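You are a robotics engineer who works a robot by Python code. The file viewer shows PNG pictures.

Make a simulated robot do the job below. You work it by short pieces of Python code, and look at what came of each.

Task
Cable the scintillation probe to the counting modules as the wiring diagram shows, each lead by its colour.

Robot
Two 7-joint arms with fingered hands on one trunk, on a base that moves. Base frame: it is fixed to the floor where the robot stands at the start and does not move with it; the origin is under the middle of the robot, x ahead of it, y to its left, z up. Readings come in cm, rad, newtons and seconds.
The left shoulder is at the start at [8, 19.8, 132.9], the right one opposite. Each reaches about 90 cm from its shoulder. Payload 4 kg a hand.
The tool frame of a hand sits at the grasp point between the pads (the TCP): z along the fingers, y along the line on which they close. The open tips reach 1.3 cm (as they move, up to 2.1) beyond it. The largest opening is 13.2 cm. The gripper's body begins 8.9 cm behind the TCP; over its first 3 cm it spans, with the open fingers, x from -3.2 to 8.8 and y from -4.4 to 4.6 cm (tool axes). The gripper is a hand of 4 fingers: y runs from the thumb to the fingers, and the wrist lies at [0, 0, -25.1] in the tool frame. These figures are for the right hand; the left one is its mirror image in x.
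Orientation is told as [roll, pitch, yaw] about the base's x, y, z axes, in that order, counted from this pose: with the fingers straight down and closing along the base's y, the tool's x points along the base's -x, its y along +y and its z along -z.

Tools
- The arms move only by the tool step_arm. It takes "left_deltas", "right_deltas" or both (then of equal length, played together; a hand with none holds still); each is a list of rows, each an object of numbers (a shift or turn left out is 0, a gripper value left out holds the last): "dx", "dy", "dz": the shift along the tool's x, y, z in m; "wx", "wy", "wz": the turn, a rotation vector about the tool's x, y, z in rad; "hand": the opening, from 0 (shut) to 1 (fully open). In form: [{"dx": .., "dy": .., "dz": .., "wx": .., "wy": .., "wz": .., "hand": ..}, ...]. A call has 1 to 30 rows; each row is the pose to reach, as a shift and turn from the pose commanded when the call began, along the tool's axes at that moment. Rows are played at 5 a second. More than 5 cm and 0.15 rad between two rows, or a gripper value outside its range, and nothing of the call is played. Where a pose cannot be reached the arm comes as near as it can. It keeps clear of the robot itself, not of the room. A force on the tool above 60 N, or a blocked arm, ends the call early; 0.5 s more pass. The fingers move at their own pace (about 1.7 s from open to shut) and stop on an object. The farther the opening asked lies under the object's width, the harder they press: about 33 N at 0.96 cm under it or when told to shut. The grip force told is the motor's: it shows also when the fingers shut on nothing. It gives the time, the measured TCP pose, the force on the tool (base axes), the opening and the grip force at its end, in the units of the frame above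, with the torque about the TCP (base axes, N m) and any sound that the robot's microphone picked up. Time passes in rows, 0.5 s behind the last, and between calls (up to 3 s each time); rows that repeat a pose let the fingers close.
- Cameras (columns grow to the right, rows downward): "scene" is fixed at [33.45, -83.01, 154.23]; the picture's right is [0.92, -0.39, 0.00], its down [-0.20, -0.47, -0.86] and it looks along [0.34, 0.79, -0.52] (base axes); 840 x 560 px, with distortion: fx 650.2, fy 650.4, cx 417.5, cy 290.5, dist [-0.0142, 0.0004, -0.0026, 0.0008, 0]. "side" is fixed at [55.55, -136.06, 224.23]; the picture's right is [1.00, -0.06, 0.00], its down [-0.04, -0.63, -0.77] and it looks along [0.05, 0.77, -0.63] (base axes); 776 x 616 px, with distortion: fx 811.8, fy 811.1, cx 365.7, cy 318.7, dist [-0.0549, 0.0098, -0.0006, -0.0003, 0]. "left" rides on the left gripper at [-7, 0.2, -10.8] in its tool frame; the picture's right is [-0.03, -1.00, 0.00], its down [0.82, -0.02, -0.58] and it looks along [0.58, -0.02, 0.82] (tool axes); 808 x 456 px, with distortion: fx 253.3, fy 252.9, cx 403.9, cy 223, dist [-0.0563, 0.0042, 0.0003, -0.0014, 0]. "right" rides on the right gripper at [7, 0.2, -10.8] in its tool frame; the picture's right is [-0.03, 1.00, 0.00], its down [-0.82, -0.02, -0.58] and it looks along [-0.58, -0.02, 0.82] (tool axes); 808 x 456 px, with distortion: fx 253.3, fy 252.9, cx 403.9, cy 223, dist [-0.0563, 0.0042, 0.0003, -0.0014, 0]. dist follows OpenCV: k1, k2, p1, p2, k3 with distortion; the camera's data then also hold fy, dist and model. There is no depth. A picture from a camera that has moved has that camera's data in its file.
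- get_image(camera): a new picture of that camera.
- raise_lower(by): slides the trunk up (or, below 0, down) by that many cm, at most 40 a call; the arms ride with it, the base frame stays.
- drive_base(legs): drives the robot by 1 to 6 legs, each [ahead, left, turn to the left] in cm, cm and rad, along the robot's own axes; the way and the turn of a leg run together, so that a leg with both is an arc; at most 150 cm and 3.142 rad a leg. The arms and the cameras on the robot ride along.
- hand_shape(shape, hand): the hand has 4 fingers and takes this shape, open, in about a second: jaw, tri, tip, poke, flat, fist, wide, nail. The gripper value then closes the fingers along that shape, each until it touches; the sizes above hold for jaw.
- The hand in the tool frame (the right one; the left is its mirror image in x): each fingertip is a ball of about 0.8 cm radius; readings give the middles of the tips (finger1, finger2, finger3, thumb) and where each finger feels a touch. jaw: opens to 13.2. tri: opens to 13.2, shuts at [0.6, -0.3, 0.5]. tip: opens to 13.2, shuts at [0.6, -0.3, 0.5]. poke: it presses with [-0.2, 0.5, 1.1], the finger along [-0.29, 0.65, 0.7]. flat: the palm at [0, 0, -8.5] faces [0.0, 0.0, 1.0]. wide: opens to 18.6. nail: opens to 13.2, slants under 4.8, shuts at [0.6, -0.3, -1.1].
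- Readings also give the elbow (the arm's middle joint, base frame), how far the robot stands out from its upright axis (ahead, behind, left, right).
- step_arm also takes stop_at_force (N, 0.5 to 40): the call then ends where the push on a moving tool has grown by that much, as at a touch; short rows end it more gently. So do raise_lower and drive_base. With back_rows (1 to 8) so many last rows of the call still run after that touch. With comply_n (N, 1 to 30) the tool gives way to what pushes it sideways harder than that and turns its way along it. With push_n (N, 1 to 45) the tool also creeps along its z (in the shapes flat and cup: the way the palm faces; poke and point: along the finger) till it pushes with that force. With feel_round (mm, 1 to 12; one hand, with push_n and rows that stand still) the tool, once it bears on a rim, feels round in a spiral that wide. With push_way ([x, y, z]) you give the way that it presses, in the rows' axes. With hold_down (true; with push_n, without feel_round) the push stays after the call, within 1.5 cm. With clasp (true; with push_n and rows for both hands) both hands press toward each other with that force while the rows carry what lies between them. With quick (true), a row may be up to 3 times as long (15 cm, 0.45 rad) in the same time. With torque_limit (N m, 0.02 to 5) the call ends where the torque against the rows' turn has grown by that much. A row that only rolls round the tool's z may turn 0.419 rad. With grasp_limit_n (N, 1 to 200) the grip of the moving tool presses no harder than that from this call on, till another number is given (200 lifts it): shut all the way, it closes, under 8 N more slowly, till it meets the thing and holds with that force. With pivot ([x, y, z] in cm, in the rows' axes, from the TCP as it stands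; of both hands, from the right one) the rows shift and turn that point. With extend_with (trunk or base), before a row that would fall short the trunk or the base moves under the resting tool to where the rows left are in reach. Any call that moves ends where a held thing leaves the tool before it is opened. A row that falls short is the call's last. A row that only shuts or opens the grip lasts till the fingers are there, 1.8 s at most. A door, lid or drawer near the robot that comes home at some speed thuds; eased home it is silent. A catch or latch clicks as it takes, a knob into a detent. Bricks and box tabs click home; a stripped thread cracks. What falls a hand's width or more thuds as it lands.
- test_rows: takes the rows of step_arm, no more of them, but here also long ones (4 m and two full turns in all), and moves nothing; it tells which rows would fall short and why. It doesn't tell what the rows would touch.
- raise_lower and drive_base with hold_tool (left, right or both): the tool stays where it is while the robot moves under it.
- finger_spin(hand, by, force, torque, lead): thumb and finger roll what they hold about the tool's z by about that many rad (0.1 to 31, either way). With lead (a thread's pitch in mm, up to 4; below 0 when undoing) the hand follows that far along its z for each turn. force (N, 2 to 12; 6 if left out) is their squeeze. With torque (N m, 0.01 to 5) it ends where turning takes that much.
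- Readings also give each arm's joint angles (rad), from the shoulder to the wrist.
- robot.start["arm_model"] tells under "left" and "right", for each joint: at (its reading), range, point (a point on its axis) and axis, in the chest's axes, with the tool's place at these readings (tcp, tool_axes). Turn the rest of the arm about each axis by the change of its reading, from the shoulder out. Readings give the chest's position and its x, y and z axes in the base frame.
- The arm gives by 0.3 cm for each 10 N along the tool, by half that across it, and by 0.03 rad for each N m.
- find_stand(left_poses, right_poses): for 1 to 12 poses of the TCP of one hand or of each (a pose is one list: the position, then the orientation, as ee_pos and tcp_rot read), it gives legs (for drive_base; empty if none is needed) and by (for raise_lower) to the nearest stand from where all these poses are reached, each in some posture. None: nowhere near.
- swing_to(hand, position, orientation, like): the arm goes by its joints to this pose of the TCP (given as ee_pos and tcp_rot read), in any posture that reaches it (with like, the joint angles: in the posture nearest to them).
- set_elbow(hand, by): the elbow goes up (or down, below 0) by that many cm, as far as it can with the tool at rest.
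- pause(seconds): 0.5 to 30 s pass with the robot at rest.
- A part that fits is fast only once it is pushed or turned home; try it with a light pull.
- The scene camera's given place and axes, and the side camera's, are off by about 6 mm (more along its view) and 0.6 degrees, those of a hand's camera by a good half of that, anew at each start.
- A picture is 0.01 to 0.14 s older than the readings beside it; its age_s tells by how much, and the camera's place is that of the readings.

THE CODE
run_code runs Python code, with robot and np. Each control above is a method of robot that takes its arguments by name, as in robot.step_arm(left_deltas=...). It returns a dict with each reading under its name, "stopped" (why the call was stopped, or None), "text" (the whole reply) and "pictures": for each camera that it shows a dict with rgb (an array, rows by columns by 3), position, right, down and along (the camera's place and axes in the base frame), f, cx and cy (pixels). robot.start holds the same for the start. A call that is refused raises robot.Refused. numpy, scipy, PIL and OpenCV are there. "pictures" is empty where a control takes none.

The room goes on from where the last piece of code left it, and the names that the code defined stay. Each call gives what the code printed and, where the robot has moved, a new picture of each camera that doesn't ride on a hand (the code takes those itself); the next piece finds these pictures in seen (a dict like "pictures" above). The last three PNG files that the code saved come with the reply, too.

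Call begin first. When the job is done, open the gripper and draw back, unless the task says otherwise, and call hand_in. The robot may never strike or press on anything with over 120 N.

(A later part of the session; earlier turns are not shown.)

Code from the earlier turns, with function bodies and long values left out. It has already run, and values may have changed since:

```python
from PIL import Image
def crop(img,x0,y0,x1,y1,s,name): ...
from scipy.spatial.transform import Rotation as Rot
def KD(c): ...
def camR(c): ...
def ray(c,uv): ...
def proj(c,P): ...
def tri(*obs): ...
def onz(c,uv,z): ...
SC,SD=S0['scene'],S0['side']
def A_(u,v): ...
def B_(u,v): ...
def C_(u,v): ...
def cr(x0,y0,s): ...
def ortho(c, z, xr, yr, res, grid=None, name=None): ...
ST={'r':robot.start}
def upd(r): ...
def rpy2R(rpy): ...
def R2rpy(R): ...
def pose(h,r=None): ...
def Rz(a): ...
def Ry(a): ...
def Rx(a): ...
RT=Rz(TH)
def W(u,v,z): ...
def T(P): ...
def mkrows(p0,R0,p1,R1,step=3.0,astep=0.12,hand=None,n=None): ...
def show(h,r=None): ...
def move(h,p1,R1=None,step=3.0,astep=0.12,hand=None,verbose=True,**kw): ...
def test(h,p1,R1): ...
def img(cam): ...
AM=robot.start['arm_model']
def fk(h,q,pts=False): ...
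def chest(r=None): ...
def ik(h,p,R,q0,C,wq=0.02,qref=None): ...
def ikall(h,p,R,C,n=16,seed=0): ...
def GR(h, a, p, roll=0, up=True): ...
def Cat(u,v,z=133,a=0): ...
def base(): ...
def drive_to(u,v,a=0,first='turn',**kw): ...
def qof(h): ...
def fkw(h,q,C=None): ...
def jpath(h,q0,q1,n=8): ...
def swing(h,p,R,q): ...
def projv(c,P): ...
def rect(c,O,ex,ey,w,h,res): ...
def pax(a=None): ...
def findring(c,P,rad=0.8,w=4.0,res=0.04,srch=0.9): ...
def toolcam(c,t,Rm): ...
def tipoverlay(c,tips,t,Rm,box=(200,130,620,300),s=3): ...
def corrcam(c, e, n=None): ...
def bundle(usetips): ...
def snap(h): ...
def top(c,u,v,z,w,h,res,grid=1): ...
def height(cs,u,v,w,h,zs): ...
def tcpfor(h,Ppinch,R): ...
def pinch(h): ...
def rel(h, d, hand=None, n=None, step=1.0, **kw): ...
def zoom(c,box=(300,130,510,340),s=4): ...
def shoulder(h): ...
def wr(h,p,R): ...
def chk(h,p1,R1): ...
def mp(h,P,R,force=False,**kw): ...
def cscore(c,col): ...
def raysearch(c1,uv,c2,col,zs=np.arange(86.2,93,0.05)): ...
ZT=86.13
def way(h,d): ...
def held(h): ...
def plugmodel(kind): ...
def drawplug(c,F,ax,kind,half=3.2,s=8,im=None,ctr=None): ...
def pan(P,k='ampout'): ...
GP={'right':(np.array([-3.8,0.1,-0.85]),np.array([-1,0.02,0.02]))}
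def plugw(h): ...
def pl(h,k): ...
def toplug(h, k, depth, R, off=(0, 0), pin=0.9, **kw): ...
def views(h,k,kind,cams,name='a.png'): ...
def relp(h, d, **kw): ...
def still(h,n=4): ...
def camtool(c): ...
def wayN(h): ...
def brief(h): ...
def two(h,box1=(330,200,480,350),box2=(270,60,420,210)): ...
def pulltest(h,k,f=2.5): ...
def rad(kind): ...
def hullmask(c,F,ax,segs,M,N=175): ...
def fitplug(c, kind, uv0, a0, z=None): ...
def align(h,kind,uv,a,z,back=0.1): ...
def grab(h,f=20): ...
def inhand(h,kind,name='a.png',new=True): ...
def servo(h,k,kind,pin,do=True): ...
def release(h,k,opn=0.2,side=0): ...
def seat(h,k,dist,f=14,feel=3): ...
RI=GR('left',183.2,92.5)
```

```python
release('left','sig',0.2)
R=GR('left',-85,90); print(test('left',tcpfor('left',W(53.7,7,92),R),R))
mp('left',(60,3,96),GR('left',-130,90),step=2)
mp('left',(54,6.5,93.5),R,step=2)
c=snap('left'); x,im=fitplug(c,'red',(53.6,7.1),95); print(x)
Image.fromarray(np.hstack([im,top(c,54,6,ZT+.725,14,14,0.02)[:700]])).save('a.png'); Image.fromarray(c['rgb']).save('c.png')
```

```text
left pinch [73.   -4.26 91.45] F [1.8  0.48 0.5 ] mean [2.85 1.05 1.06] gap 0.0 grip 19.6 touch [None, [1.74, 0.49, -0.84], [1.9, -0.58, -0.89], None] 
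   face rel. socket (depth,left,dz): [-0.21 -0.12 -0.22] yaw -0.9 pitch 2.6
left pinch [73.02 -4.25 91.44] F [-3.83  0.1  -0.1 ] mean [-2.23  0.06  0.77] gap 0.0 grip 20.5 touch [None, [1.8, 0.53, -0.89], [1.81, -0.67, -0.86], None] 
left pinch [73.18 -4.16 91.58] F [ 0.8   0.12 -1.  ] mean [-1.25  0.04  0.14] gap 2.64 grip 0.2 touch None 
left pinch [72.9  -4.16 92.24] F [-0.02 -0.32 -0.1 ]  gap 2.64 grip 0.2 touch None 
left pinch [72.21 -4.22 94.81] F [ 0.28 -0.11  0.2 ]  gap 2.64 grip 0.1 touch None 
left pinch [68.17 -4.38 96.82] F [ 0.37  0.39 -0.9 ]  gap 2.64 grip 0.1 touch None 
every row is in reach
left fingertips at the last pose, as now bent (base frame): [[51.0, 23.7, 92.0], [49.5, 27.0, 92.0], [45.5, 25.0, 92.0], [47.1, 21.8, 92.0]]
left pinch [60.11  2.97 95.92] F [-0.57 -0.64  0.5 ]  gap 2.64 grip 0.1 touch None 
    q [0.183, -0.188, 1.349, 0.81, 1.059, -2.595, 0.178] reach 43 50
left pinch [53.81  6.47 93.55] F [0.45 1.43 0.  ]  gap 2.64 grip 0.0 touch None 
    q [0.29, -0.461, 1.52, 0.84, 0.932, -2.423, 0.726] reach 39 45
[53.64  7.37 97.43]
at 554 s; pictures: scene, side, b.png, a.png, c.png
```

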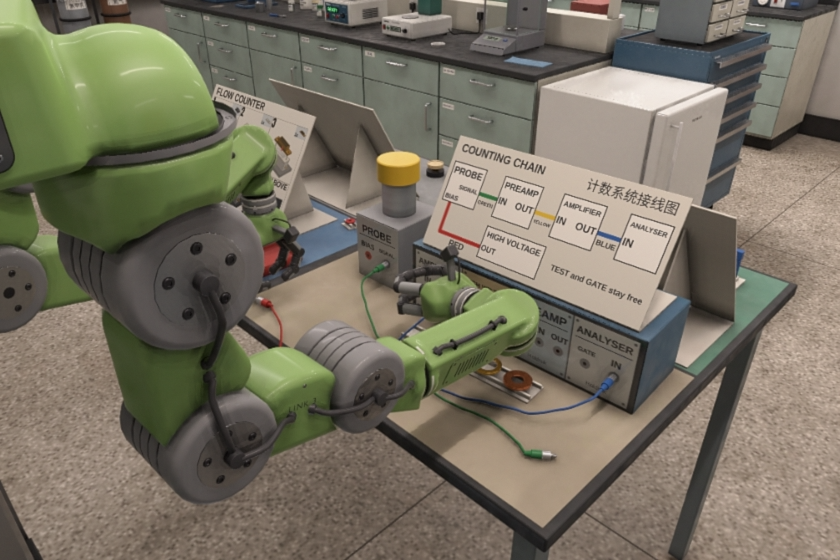

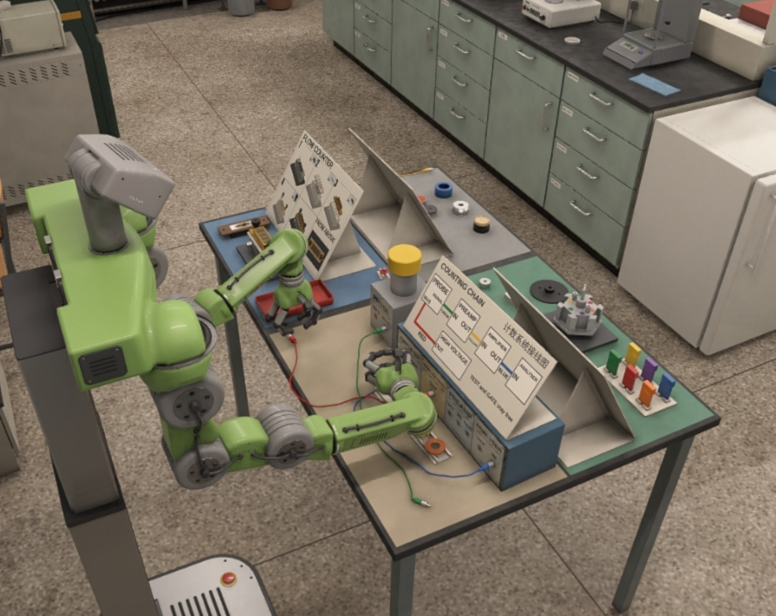

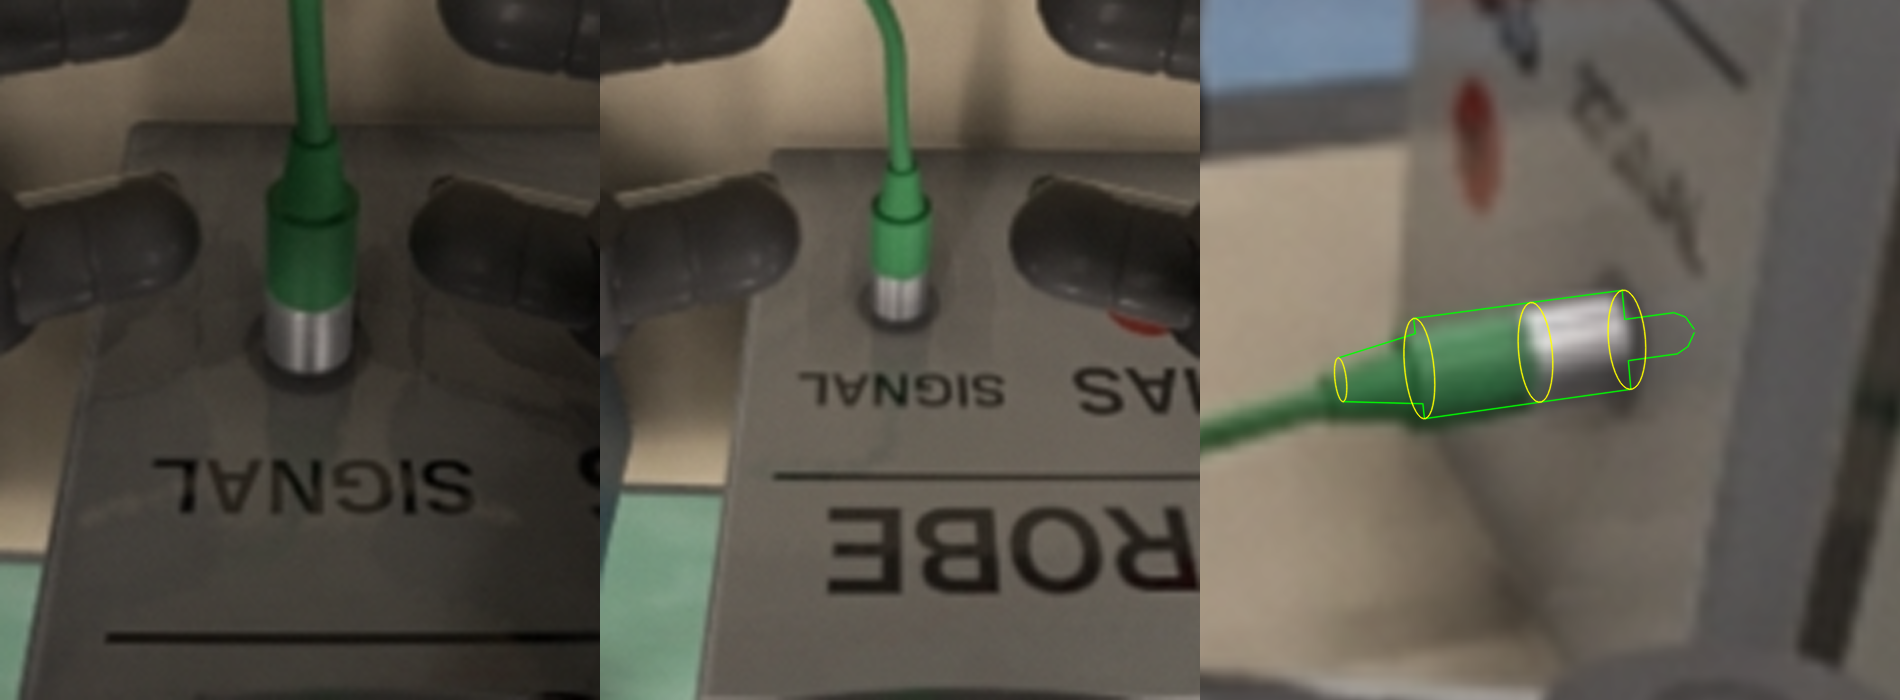

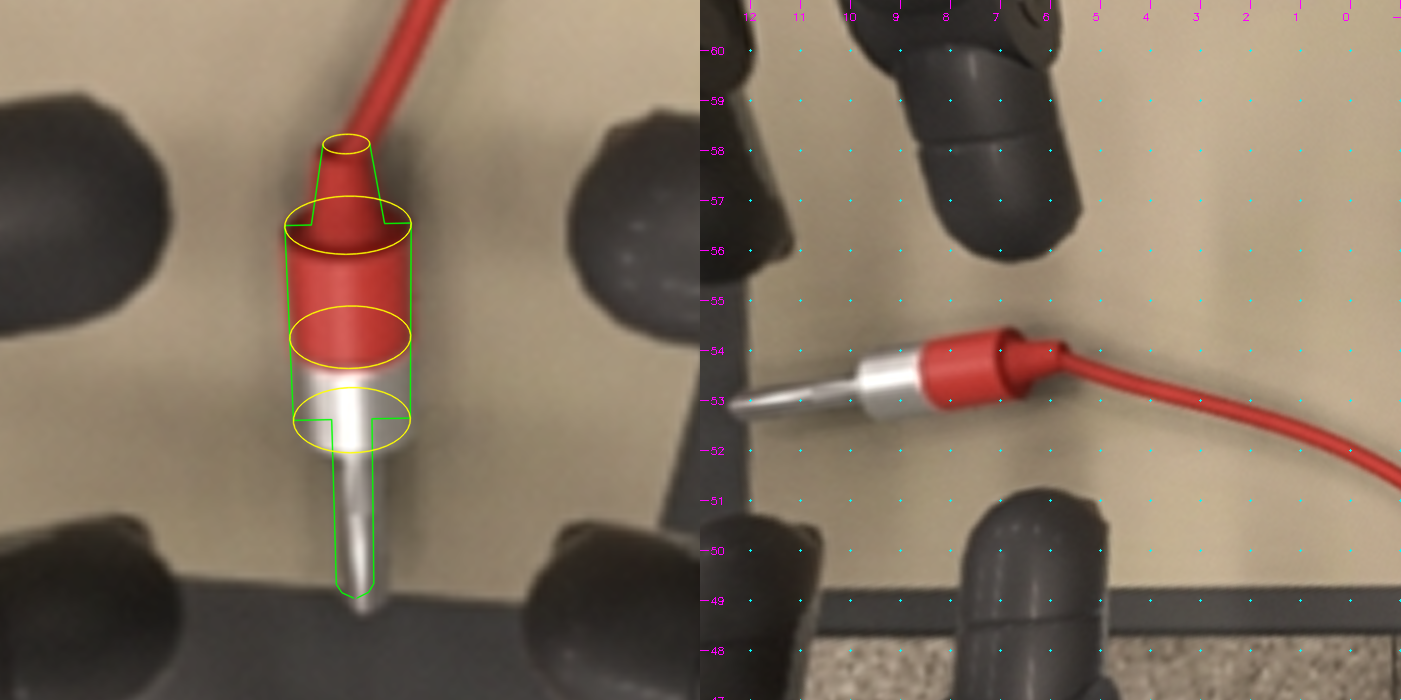

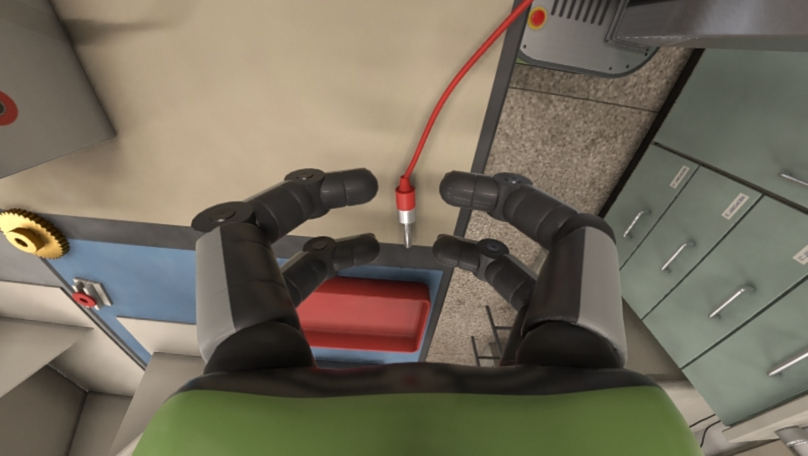

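```python
upd(robot.step_arm(left_deltas=[{'hand':0.23}]))
x,im0=align('left','red',x[:2],x[2],90.0,back=0.0)
x,im1=align('left','red',x[:2],x[2],88.3,back=0.0)
x,im2=align('left','red',x[:2],x[2],87.6,back=0.0)
Image.fromarray(np.hstack([im1,im2])).save('a.png')
c=grab('left')
```

```text
plug [53.66  7.37 97.56] corr [-0.1   0.58]
left pinch [53.7   7.16 90.13] F [-0.2  -0.24  0.3 ]  gap 2.93 grip 0.0 touch None 
    q [0.3, -0.431, 1.412, 0.85, 0.85, -2.311, 0.682] reach 39 43
plug [53.59  7.3  97.6 ] corr [-0.05  0.  ]
left pinch [53.78  7.22 88.18] F [ 0.86 -0.55  0.8 ]  gap 2.93 grip 0.0 touch None 
    q [0.298, -0.426, 1.353, 0.869, 0.803, -2.244, 0.641] reach 39 44
plug [53.65  7.22 97.51] corr [-0.04 -0.03]
left pinch [53.72  6.96 87.54] F [0.42 0.8  0.6 ]  gap 2.93 grip 0.0 touch None 
    q [0.3, -0.419, 1.34, 0.86, 0.799, -2.236, 0.632] reach 39 44
left pinch [53.72  7.04 86.93] F [ 0.36 -0.46  3.  ] mean [0.05 0.04 0.24] gap 2.95 grip 0.1 touch [[-1.79, 1.76, -0.31], [1.8, 1.91, -0.3], [1.87, -1.89, -0.28], None] 
left pinch [53.76  7.12 86.92] F [0.68 0.38 1.2 ] mean [ 0.03 -0.    3.12] gap 0.61 grip 4.8 touch [[-1.83, 0.46, -0.28], [1.86, 0.7, -1.18], [1.78, -0.7, -1.23], None] 
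left pinch [53.65  7.03 88.29] F [-0.25 -0.65 -1.  ]  gap 0.57 grip 4.9 touch [None, [1.88, 0.8, -1.21], [1.77, -0.73, -1.19], None] 
left pinch [53.69  7.03 88.29] F [ 0.56 -0.22 -0.6 ] mean [-0.29 -0.26 -0.26] gap 0.3 grip 20.4 touch [None, [1.92, 0.58, -1.16], [1.84, -0.69, -1.17], None] 
[[-1.81, 0.3, -1.23], [1.78, 1.21, -1.22], [1.7, -1.17, -1.15], [-1.84, -0.79, -1.16]]
at 565 s; pictures: scene, side, a.png, b.png
```

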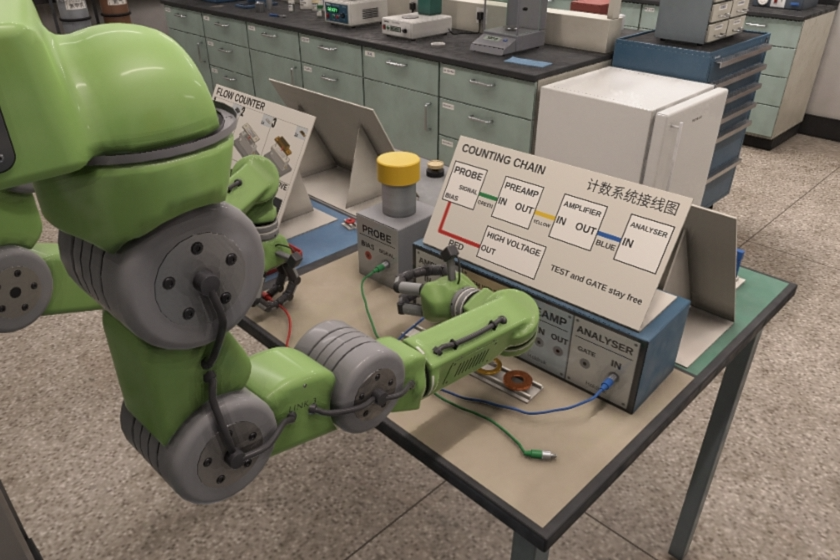

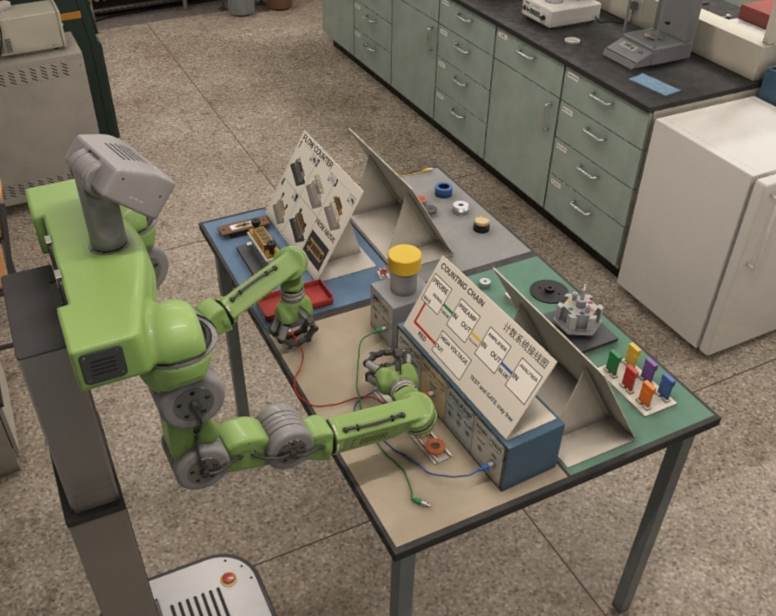

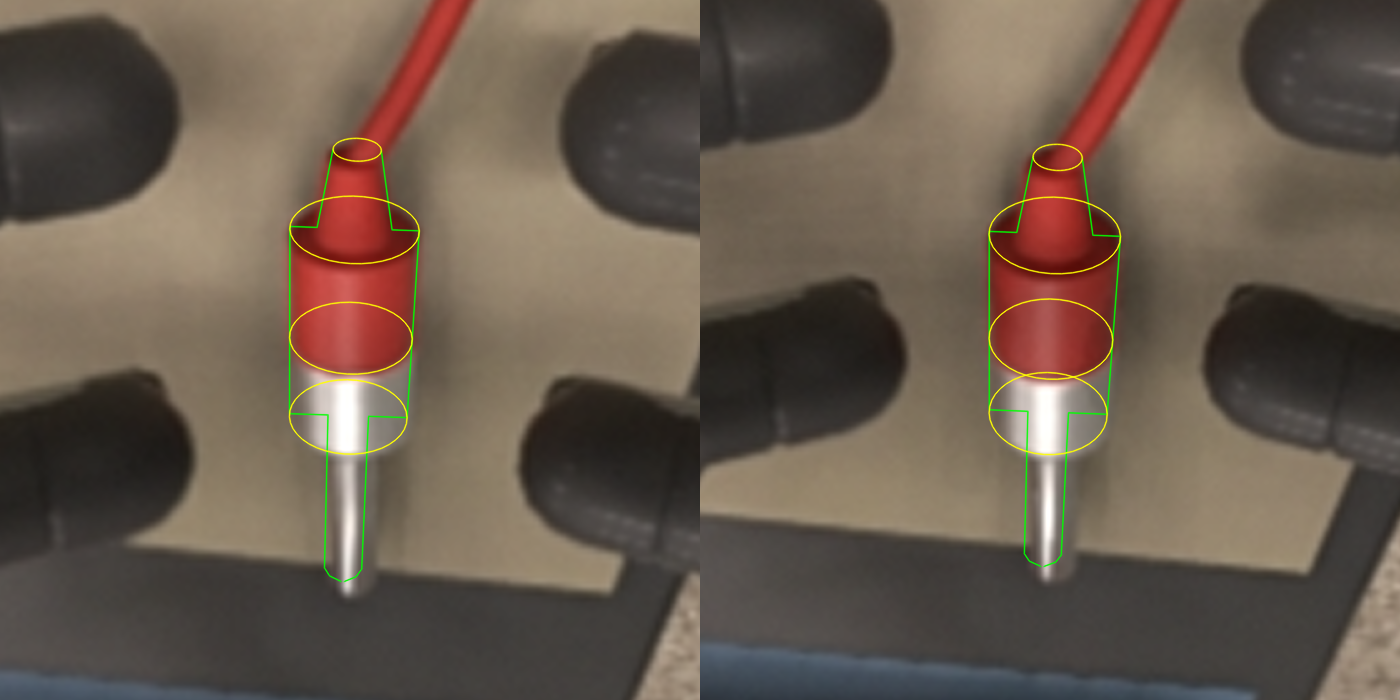

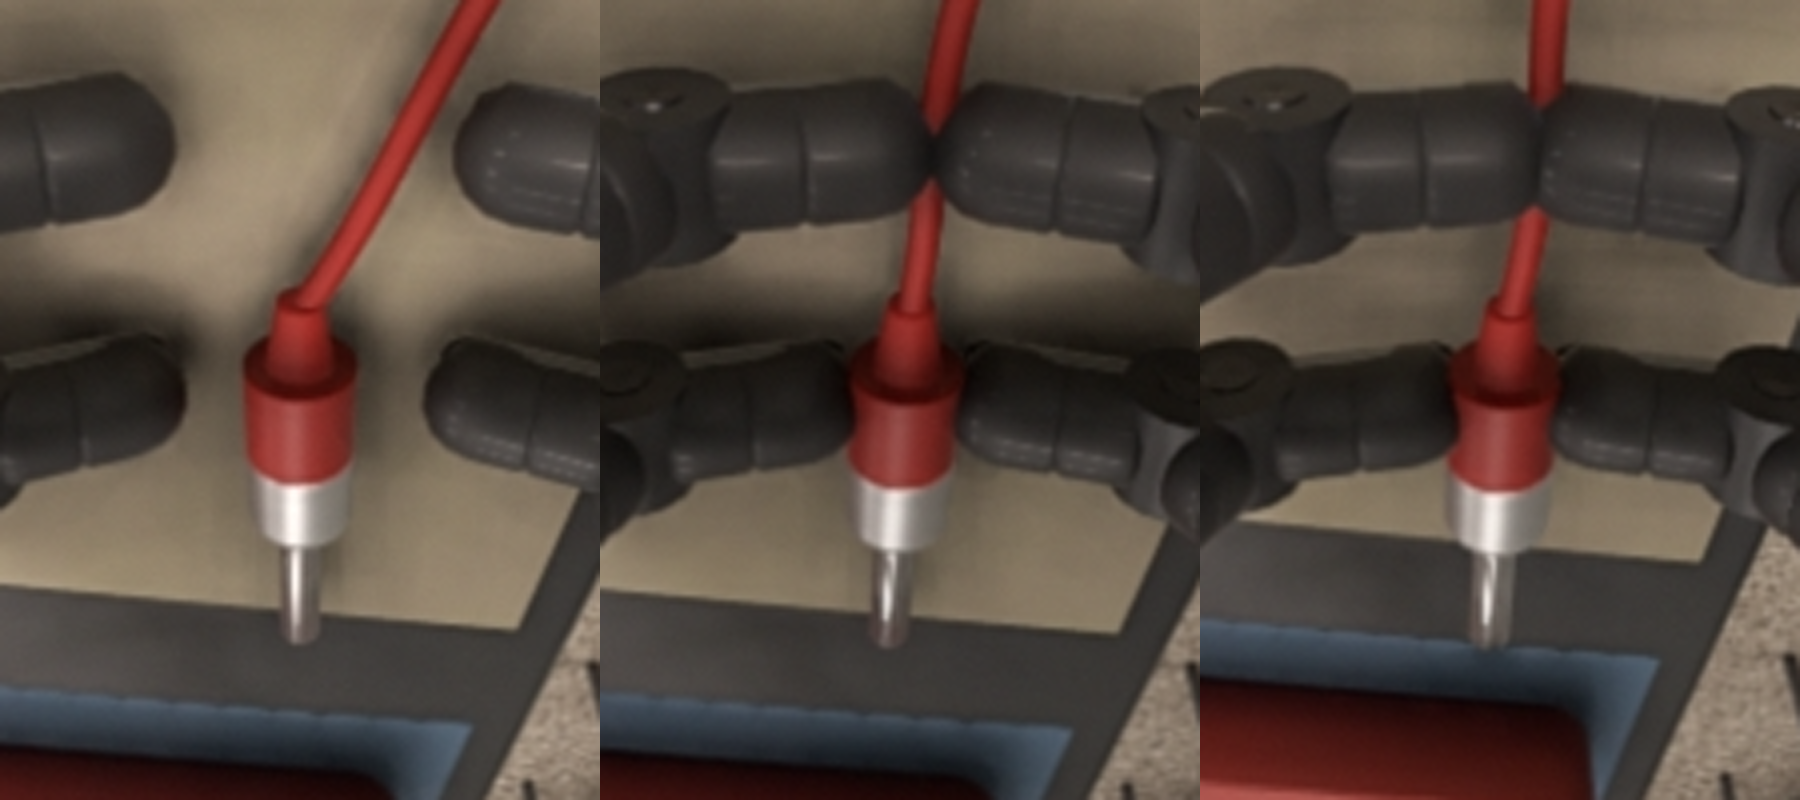

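```python
import inspect
print(brief('left')); print(GP)
```

```text
left pinch [53.69  7.03 88.29] F [ 0.56 -0.22 -0.6 ] mean [-0.29 -0.26 -0.26] gap 0.3 grip 20.4 touch [None, [1.92, 0.58, -1.16], [1.84, -0.69, -1.17], None] 
None
{'right': (array([-3.93,  0.04, -0.94]), array([-1.  ,  0.02,  0.02])), 'left': (array([ 3.95, -0.08, -0.84]), array([1.  , 0.  , 0.01]))}
at 565 s; pictures: none, as the robot has not moved
```

```python
GP['left']=(np.array([4.1,-0.05,-1.15]),np.array([1.,0,0]))
print(T(pinch('left')))
r=mp('left',(56,6.5,91.8),GR('left',-100,90),step=1,astep=0.07,stop_at_force=3); print(held('left'), r['stopped'])
inhand('left','red')
Image.fromarray(ST['c_left']['rgb']).save('b.png')
```

```text
[53.69  7.03 88.29]
left pinch [56.07  6.45 91.94] F [-0.37 -0.39 -0.2 ]  gap 0.31 grip 19.9 touch [None, [1.93, 0.64, -1.21], [1.78, -0.75, -1.15], None] 
    q [0.272, -0.351, 1.407, 0.812, 0.892, -2.379, 0.447] reach 39 44
True None
at 571 s; pictures: scene, side, a.png, b.png
```

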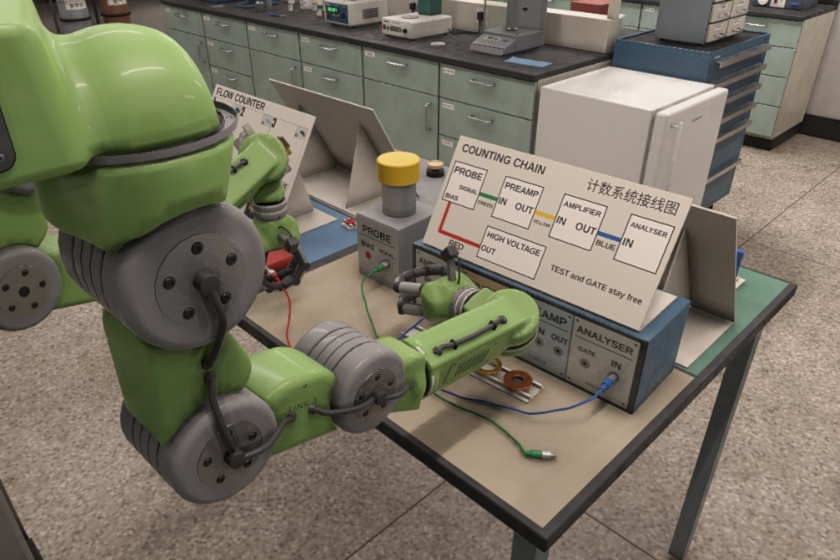

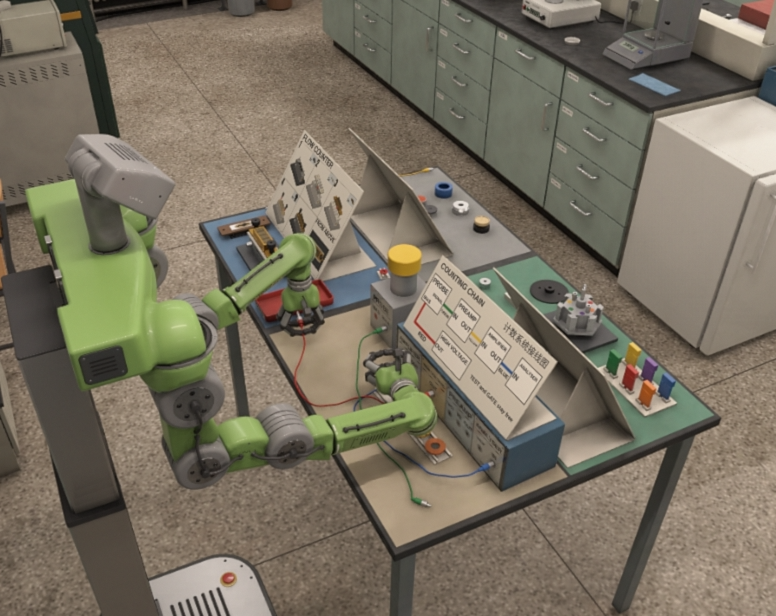

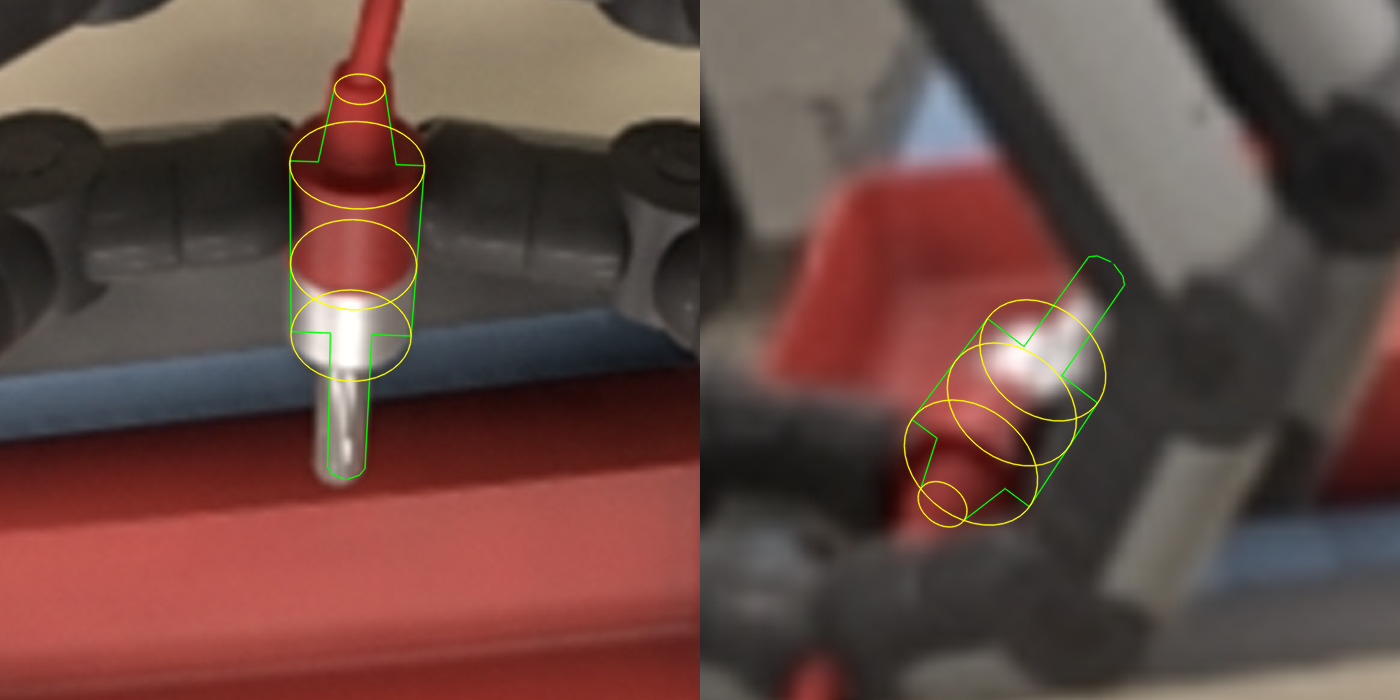

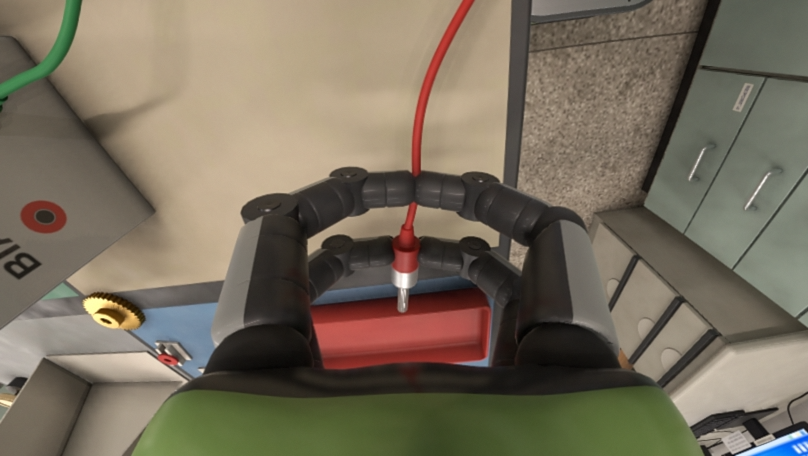

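```python
r=mp('left',(60,5,92),GR('left',-140,90),step=1,astep=0.07,stop_at_force=3); print(held('left'), r['stopped'])
r=mp('left',(65,1.5,91.8),GR('left',-176.8,91),step=1,astep=0.07,stop_at_force=3); print(held('left'), r['stopped'])
inhand('left','red')
Image.fromarray(np.vstack([ST['c_left']['rgb'],ST['c_right']['rgb']])).save('b.png')
```

```text
left pinch [60.    5.03 91.94] F [-0.28  0.11  0.2 ]  gap 0.25 grip 19.6 touch [None, [1.87, 0.66, -1.21], [1.8, -0.8, -1.17], None] 
    q [0.239, -0.197, 1.251, 0.84, 0.923, -2.416, -0.188] reach 41 46
True None
left pinch [64.93  1.62 91.72] F [-0.17 -0.15 -0.8 ]  gap 0.29 grip 19.4 touch [None, [1.92, 0.66, -1.24], [1.75, -0.72, -1.29], None] 
    q [0.164, 0.028, 1.04, 0.824, 0.906, -2.396, -0.77] reach 43 50
True None
at 580 s; pictures: scene, side, a.png, b.png
```

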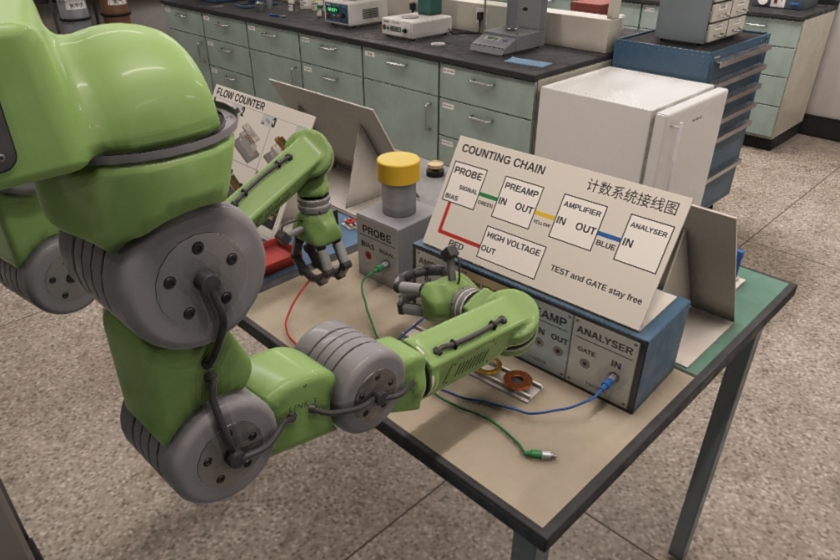

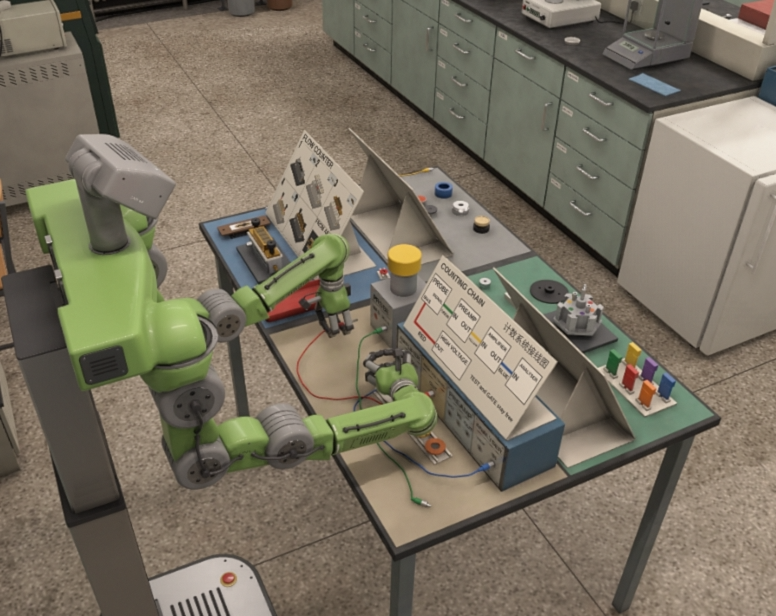

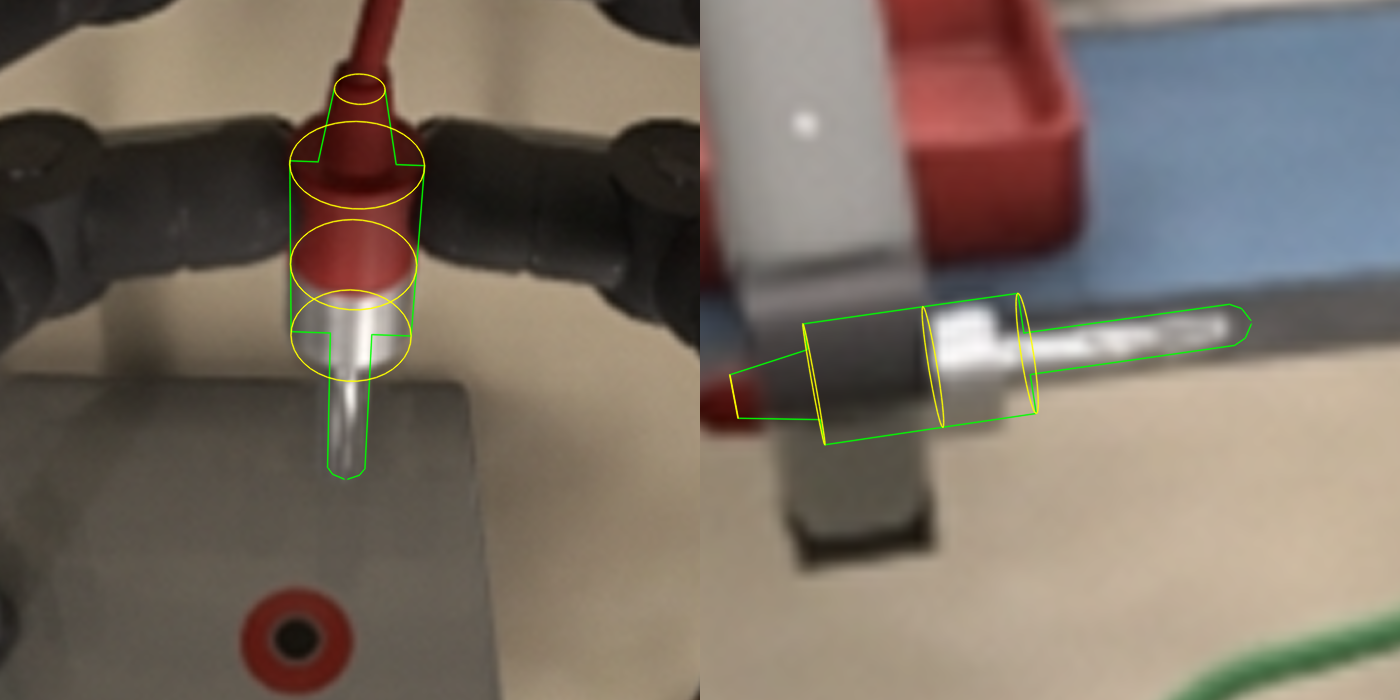

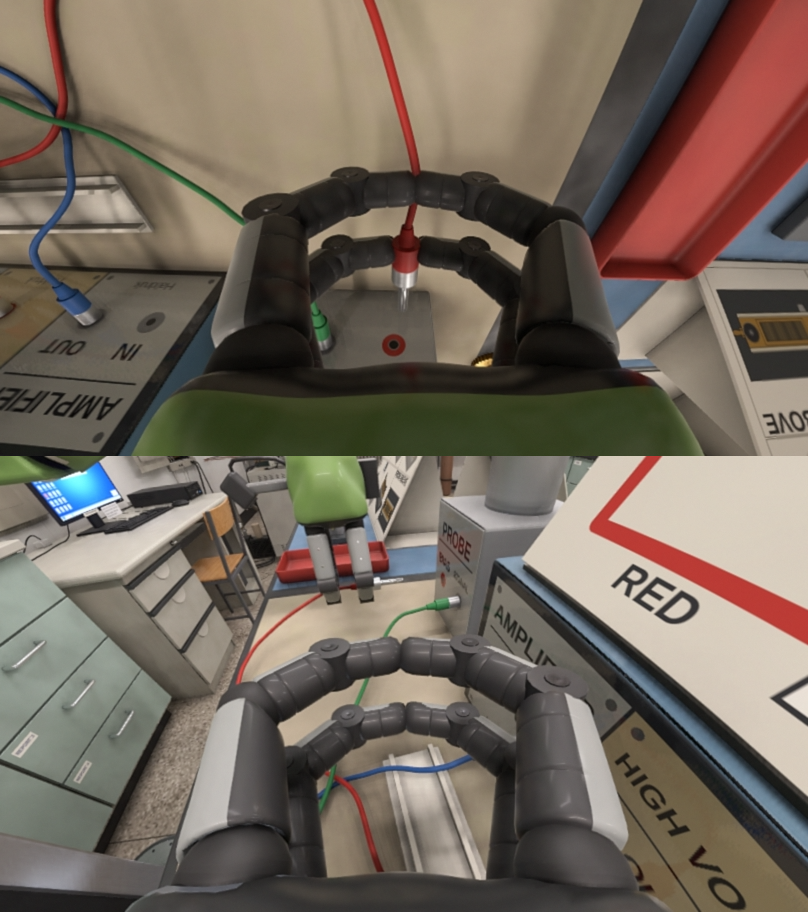

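```python
GP['left']=(np.array([3.85,-0.04,-1.1]),np.array([1.,0.005,0.0]))
Rb=GR('left',183.2,90.5,roll=10)
toplug('left','bias',-4.3,Rb,pin=3.0,step=0.8,stop_at_force=3)
e=servo('left','bias','red',3.0,do=False)
inhand('left','red')
Image.fromarray(np.vstack([ST['c_left']['rgb'],ST['c_right']['rgb']])).save('b.png')
```

```text
left pinch [61.63  3.51 92.23] F [-0.91  0.14  0.3 ]  gap 0.22 grip 20.3 touch [None, [1.8, 0.71, -1.16], [1.76, -0.73, -1.19], None] 
   face rel. socket (depth,left,dz): [-11.29   2.82   0.89] yaw -1.4 pitch 5.1
ring score 0 r 0.88 ring-SK [-0.   0.5  0.5] ring - tip (depth,left,up) [21.49 -5.13 -0.44]
at 590 s; pictures: scene, side, a.png, b.png
```

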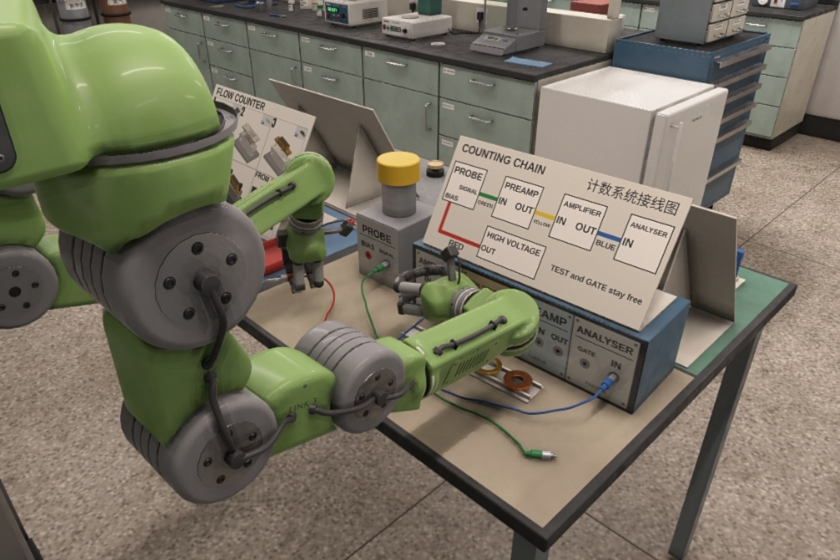

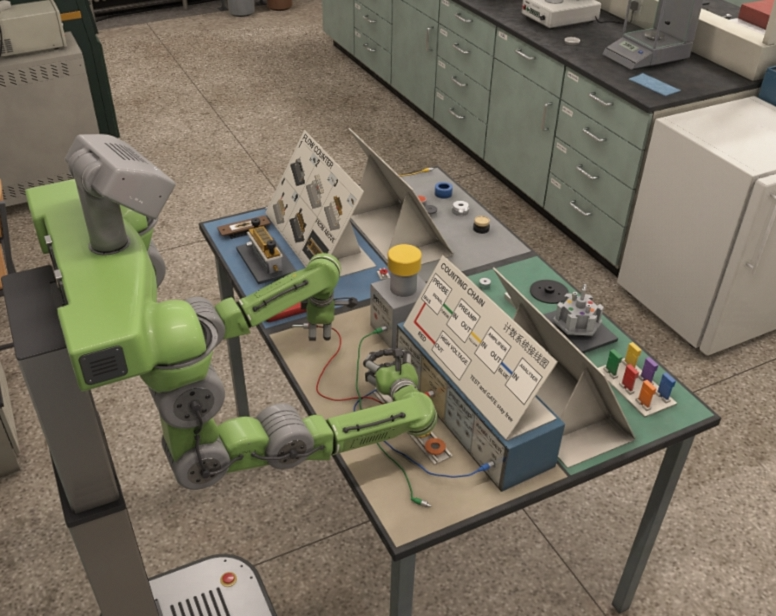

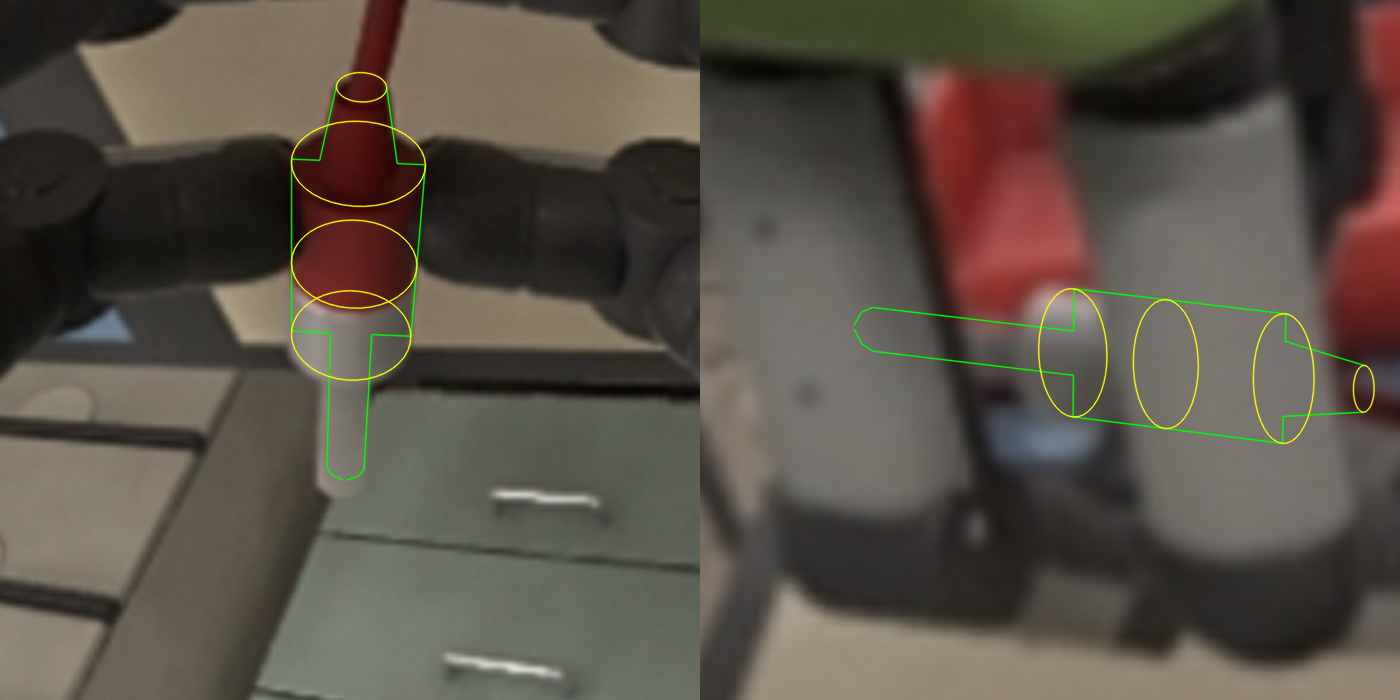

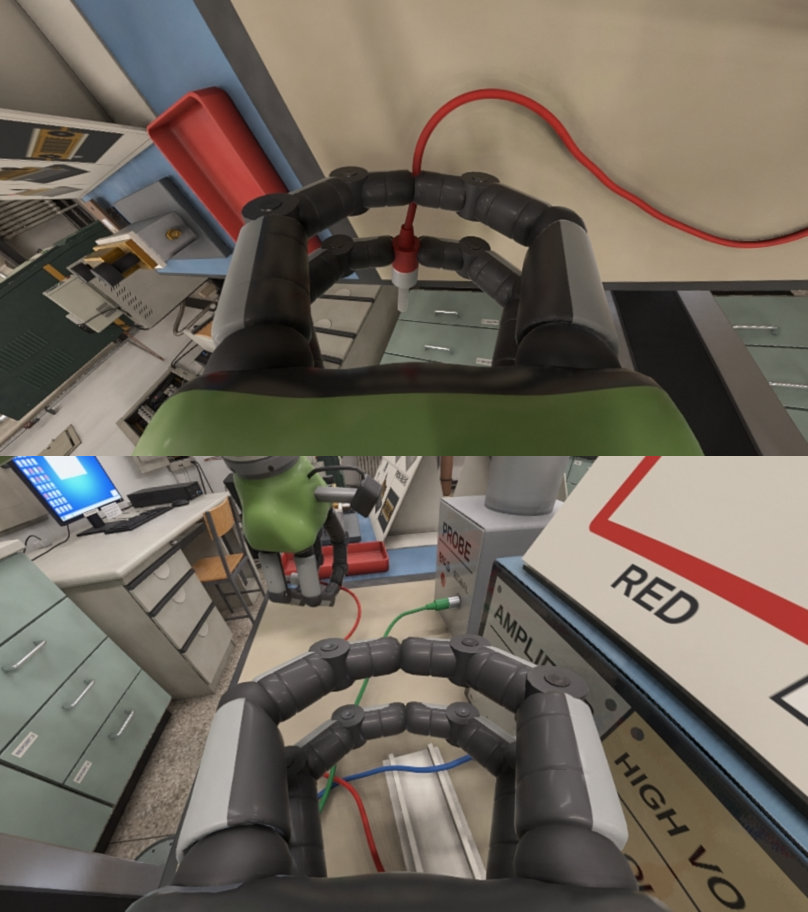

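```python
print(ST['r']['text'])
c=snap('left'); p,R=camtool(c); print(T(p), RT.T@R)
print(ST['r']['stopped'])
```

```text
time: 588.9
left_ee_pos: [54.52, 25.15, 90.99]
left_tcp_rot: [0.345, 0.064, 0.007]
left_contact_force: [-0.9, -0.2, 0.3]
left_wrist_torque: [-0.05, 0.01, -0.01]
left_finger_gap: 0.22
left_grasp_force: 20.3
left_shape: nail
left_fingertips: [[-1.81, 0.3, -1.23], [1.78, 1.21, -1.22], [1.7, -1.17, -1.15], [-1.84, -0.79, -1.07]]
left_touch: [-, [1.8, 0.71, -1.16], [1.76, -0.73, -1.19], -]
left_joint angles: [0.038, -0.311, 1.388, 0.74, 0.393, -2.136, 1.829]
left_elbow: [27.86, 4.38, 110.6]
right_ee_pos: [69.41, 5.63, 97.45]
right_tcp_rot: [0.018, 1.359, -1.349]
right_contact_force: [-0.1, -1.0, -0.1]
right_wrist_torque: [0.01, -0.01, 0.0]
right_finger_gap: 0.03
right_grasp_force: 5.1
right_shape: nail
right_fingertips: [[1.75, 0.38, -1.11], [-1.75, 0.48, -1.0], [-1.76, -0.63, -1.16], [1.91, -0.75, -1.09]]
right_joint angles: [-0.035, -0.017, 1.141, 0.311, 1.861, -1.606, 0.377]
right_elbow: [46.7, -30.2, 110.54]
left joints allow a turn about the tool's z of: [5.061, -1.222]
trunk travel left (down, up): [-72.4, 11.6]
robot x, y, heading: [16.73, -21.77, 0.372]
stands out: [63.8, 27.5, 35.2, 27.5]
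chest position: [17.31, -21.13, 131.49]
chest axes: [[0.932, 0.3624, -0.0021], [-0.3624, 0.932, -0.0002], [0.0019, 0.001, 1.0]]
stops so far: 4
[59.81  3.81 91.02] [[-0.93  0.36  0.07]
 [ 0.36  0.87  0.34]
 [ 0.06  0.34 -0.94]]
None
at 593 s; pictures: none, as the robot has not moved
```

```python
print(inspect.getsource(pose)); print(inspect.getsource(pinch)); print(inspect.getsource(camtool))
import types
used=set()
for k,v in list(globals().items()):
    if isinstance(v,types.FunctionType):
        def rec(co):
            import dis
            for ins in dis.get_instructions(co):
                if ins.opname=='LOAD_GLOBAL': used.add(ins.argval)
            for cc in co.co_consts:
                if isinstance(cc,types.CodeType): rec(cc)
        rec(v.__code__)
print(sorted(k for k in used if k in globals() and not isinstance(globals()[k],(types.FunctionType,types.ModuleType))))
```

```text
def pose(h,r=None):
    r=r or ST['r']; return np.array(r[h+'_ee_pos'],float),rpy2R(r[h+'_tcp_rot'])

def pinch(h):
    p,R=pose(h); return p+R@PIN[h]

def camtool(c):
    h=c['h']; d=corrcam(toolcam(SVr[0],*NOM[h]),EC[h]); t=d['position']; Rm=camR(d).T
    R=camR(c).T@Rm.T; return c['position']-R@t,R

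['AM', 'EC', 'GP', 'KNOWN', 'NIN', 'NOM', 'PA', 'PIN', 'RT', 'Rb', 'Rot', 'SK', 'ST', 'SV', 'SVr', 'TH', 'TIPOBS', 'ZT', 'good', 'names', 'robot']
at 593 s; pictures: none, as the robot has not moved
```

```python
Rb=np.diag([-1.,1,-1])
p_,R_=pose('left'); p2_,R2_=camtool(snap('left')); print(p_-p2_, np.linalg.norm(Rot.from_matrix(R_.T@R2_).as_rotvec()))
p_,R_=pose('right'); p2_,R2_=camtool(snap('right')); print(p_-p2_, np.linalg.norm(Rot.from_matrix(R_.T@R2_).as_rotvec()))
brief('left')
p_,R_=pose('left'); print(RT.T@R_)
print(Rot.from_matrix(GR('left',183.2,90.5,roll=10)@R_.T).as_rotvec())
print(AM['left'] if isinstance(AM,dict) else AM)
```

```text
[ 0.18 -0.13 -0.03] 0.0017737142299478021
[0.26 0.22 0.01] 0.0021979988851026284
left pinch [58.18  3.9  92.14] F [-0.91  0.14  0.3 ]  gap 0.22 grip 20.3 touch [None, [1.8, 0.71, -1.16], [1.76, -0.73, -1.19], None] 
[[-0.93  0.36  0.06]
 [ 0.36  0.87  0.34]
 [ 0.06  0.34 -0.94]]
[-0.13  0.21 -2.7 ]
{'at': [0.73077, -0.34069, 1.44356, 0.95557, 1.85528, 2.85117, 2.69531], 'range': [[-1.8675, 1.8675], [-1.15192, 2.16421], [-0.45379, 1.65806], [0.03491, 2.56563], [-2.86234, 2.86234], [-2.86234, 2.86234], [-3.00197, 3.00197]], 'point': [[7.84, 19.66, 10.04], [7.85, 19.67, 0.04], [3.69, 15.93, -15.8], [16.07, 27.02, -20.14], [23.75, 33.91, -18.73], [37.38, 46.14, -8.99], [37.39, 46.14, -15.99]], 'axis': [[-0.0011, -0.0006, 1.0], [0.6675, -0.7446, 0.0003], [0.6675, -0.7446, 0.0003], [0.6675, -0.7446, 0.0003], [-0.6573, -0.5894, -0.4697], [-0.7818, -0.3742, 0.4988], [-0.0014, -0.0008, 1.0]], 'slides': [False, False, False, False, False, False, False], 'tcp': [37.42, 46.16, -34.12], 'tool_axes': [[-1.0, -0.0001, -0.0014], [-0.0001, 1.0, 0.0008], [0.0014, 0.0008, -1.0]]}
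at 596 s; pictures: none, as the robot has not moved
```

```python
r=mp('left',(60,3.5,92.2),GR('left',-60,90),step=1,astep=0.07,stop_at_force=3); print(held('left'), r['stopped'])
r=mp('left',(62,3,92),GR('left',-120,90),step=1,astep=0.07,stop_at_force=3); print(held('left'), r['stopped'])
r=mp('left',(65,1.5,91.8),GR('left',-176.8,90.5,roll=10),step=1,astep=0.07,stop_at_force=3); print(held('left'), r['stopped'])
inhand('left','red')
Image.fromarray(np.vstack([ST['c_left']['rgb'],ST['c_right']['rgb']])).save('b.png')
```

```text
left pinch [59.95  3.62 92.04] F [-0.6   0.12 -0.3 ]  gap 0.24 grip 20.2 touch [None, [1.75, 0.72, -1.22], [1.85, -0.7, -1.22], None] 
    q [0.187, -0.14, 1.36, 0.592, 0.827, -2.274, 1.164] reach 42 48
True None
left pinch [62.14  2.99 92.14] F [ 0.02 -0.22 -0.3 ]  gap 0.16 grip 20.3 touch [None, [1.84, 0.75, -1.24], [1.82, -0.68, -1.22], None] 
    q [0.171, -0.093, 1.227, 0.728, 0.887, -2.37, 0.187] reach 45 48
True None
left pinch [65.11  1.59 91.67] F [-0.22 -0.02  0.1 ]  gap 0.15 grip 20.4 touch [None, [1.85, 0.73, -1.26], [1.8, -0.72, -1.12], None] 
    q [0.251, 0.054, 1.026, 0.785, 1.098, -2.409, -0.792] reach 46 51
True None
at 607 s; pictures: scene, side, a.png, b.png
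```

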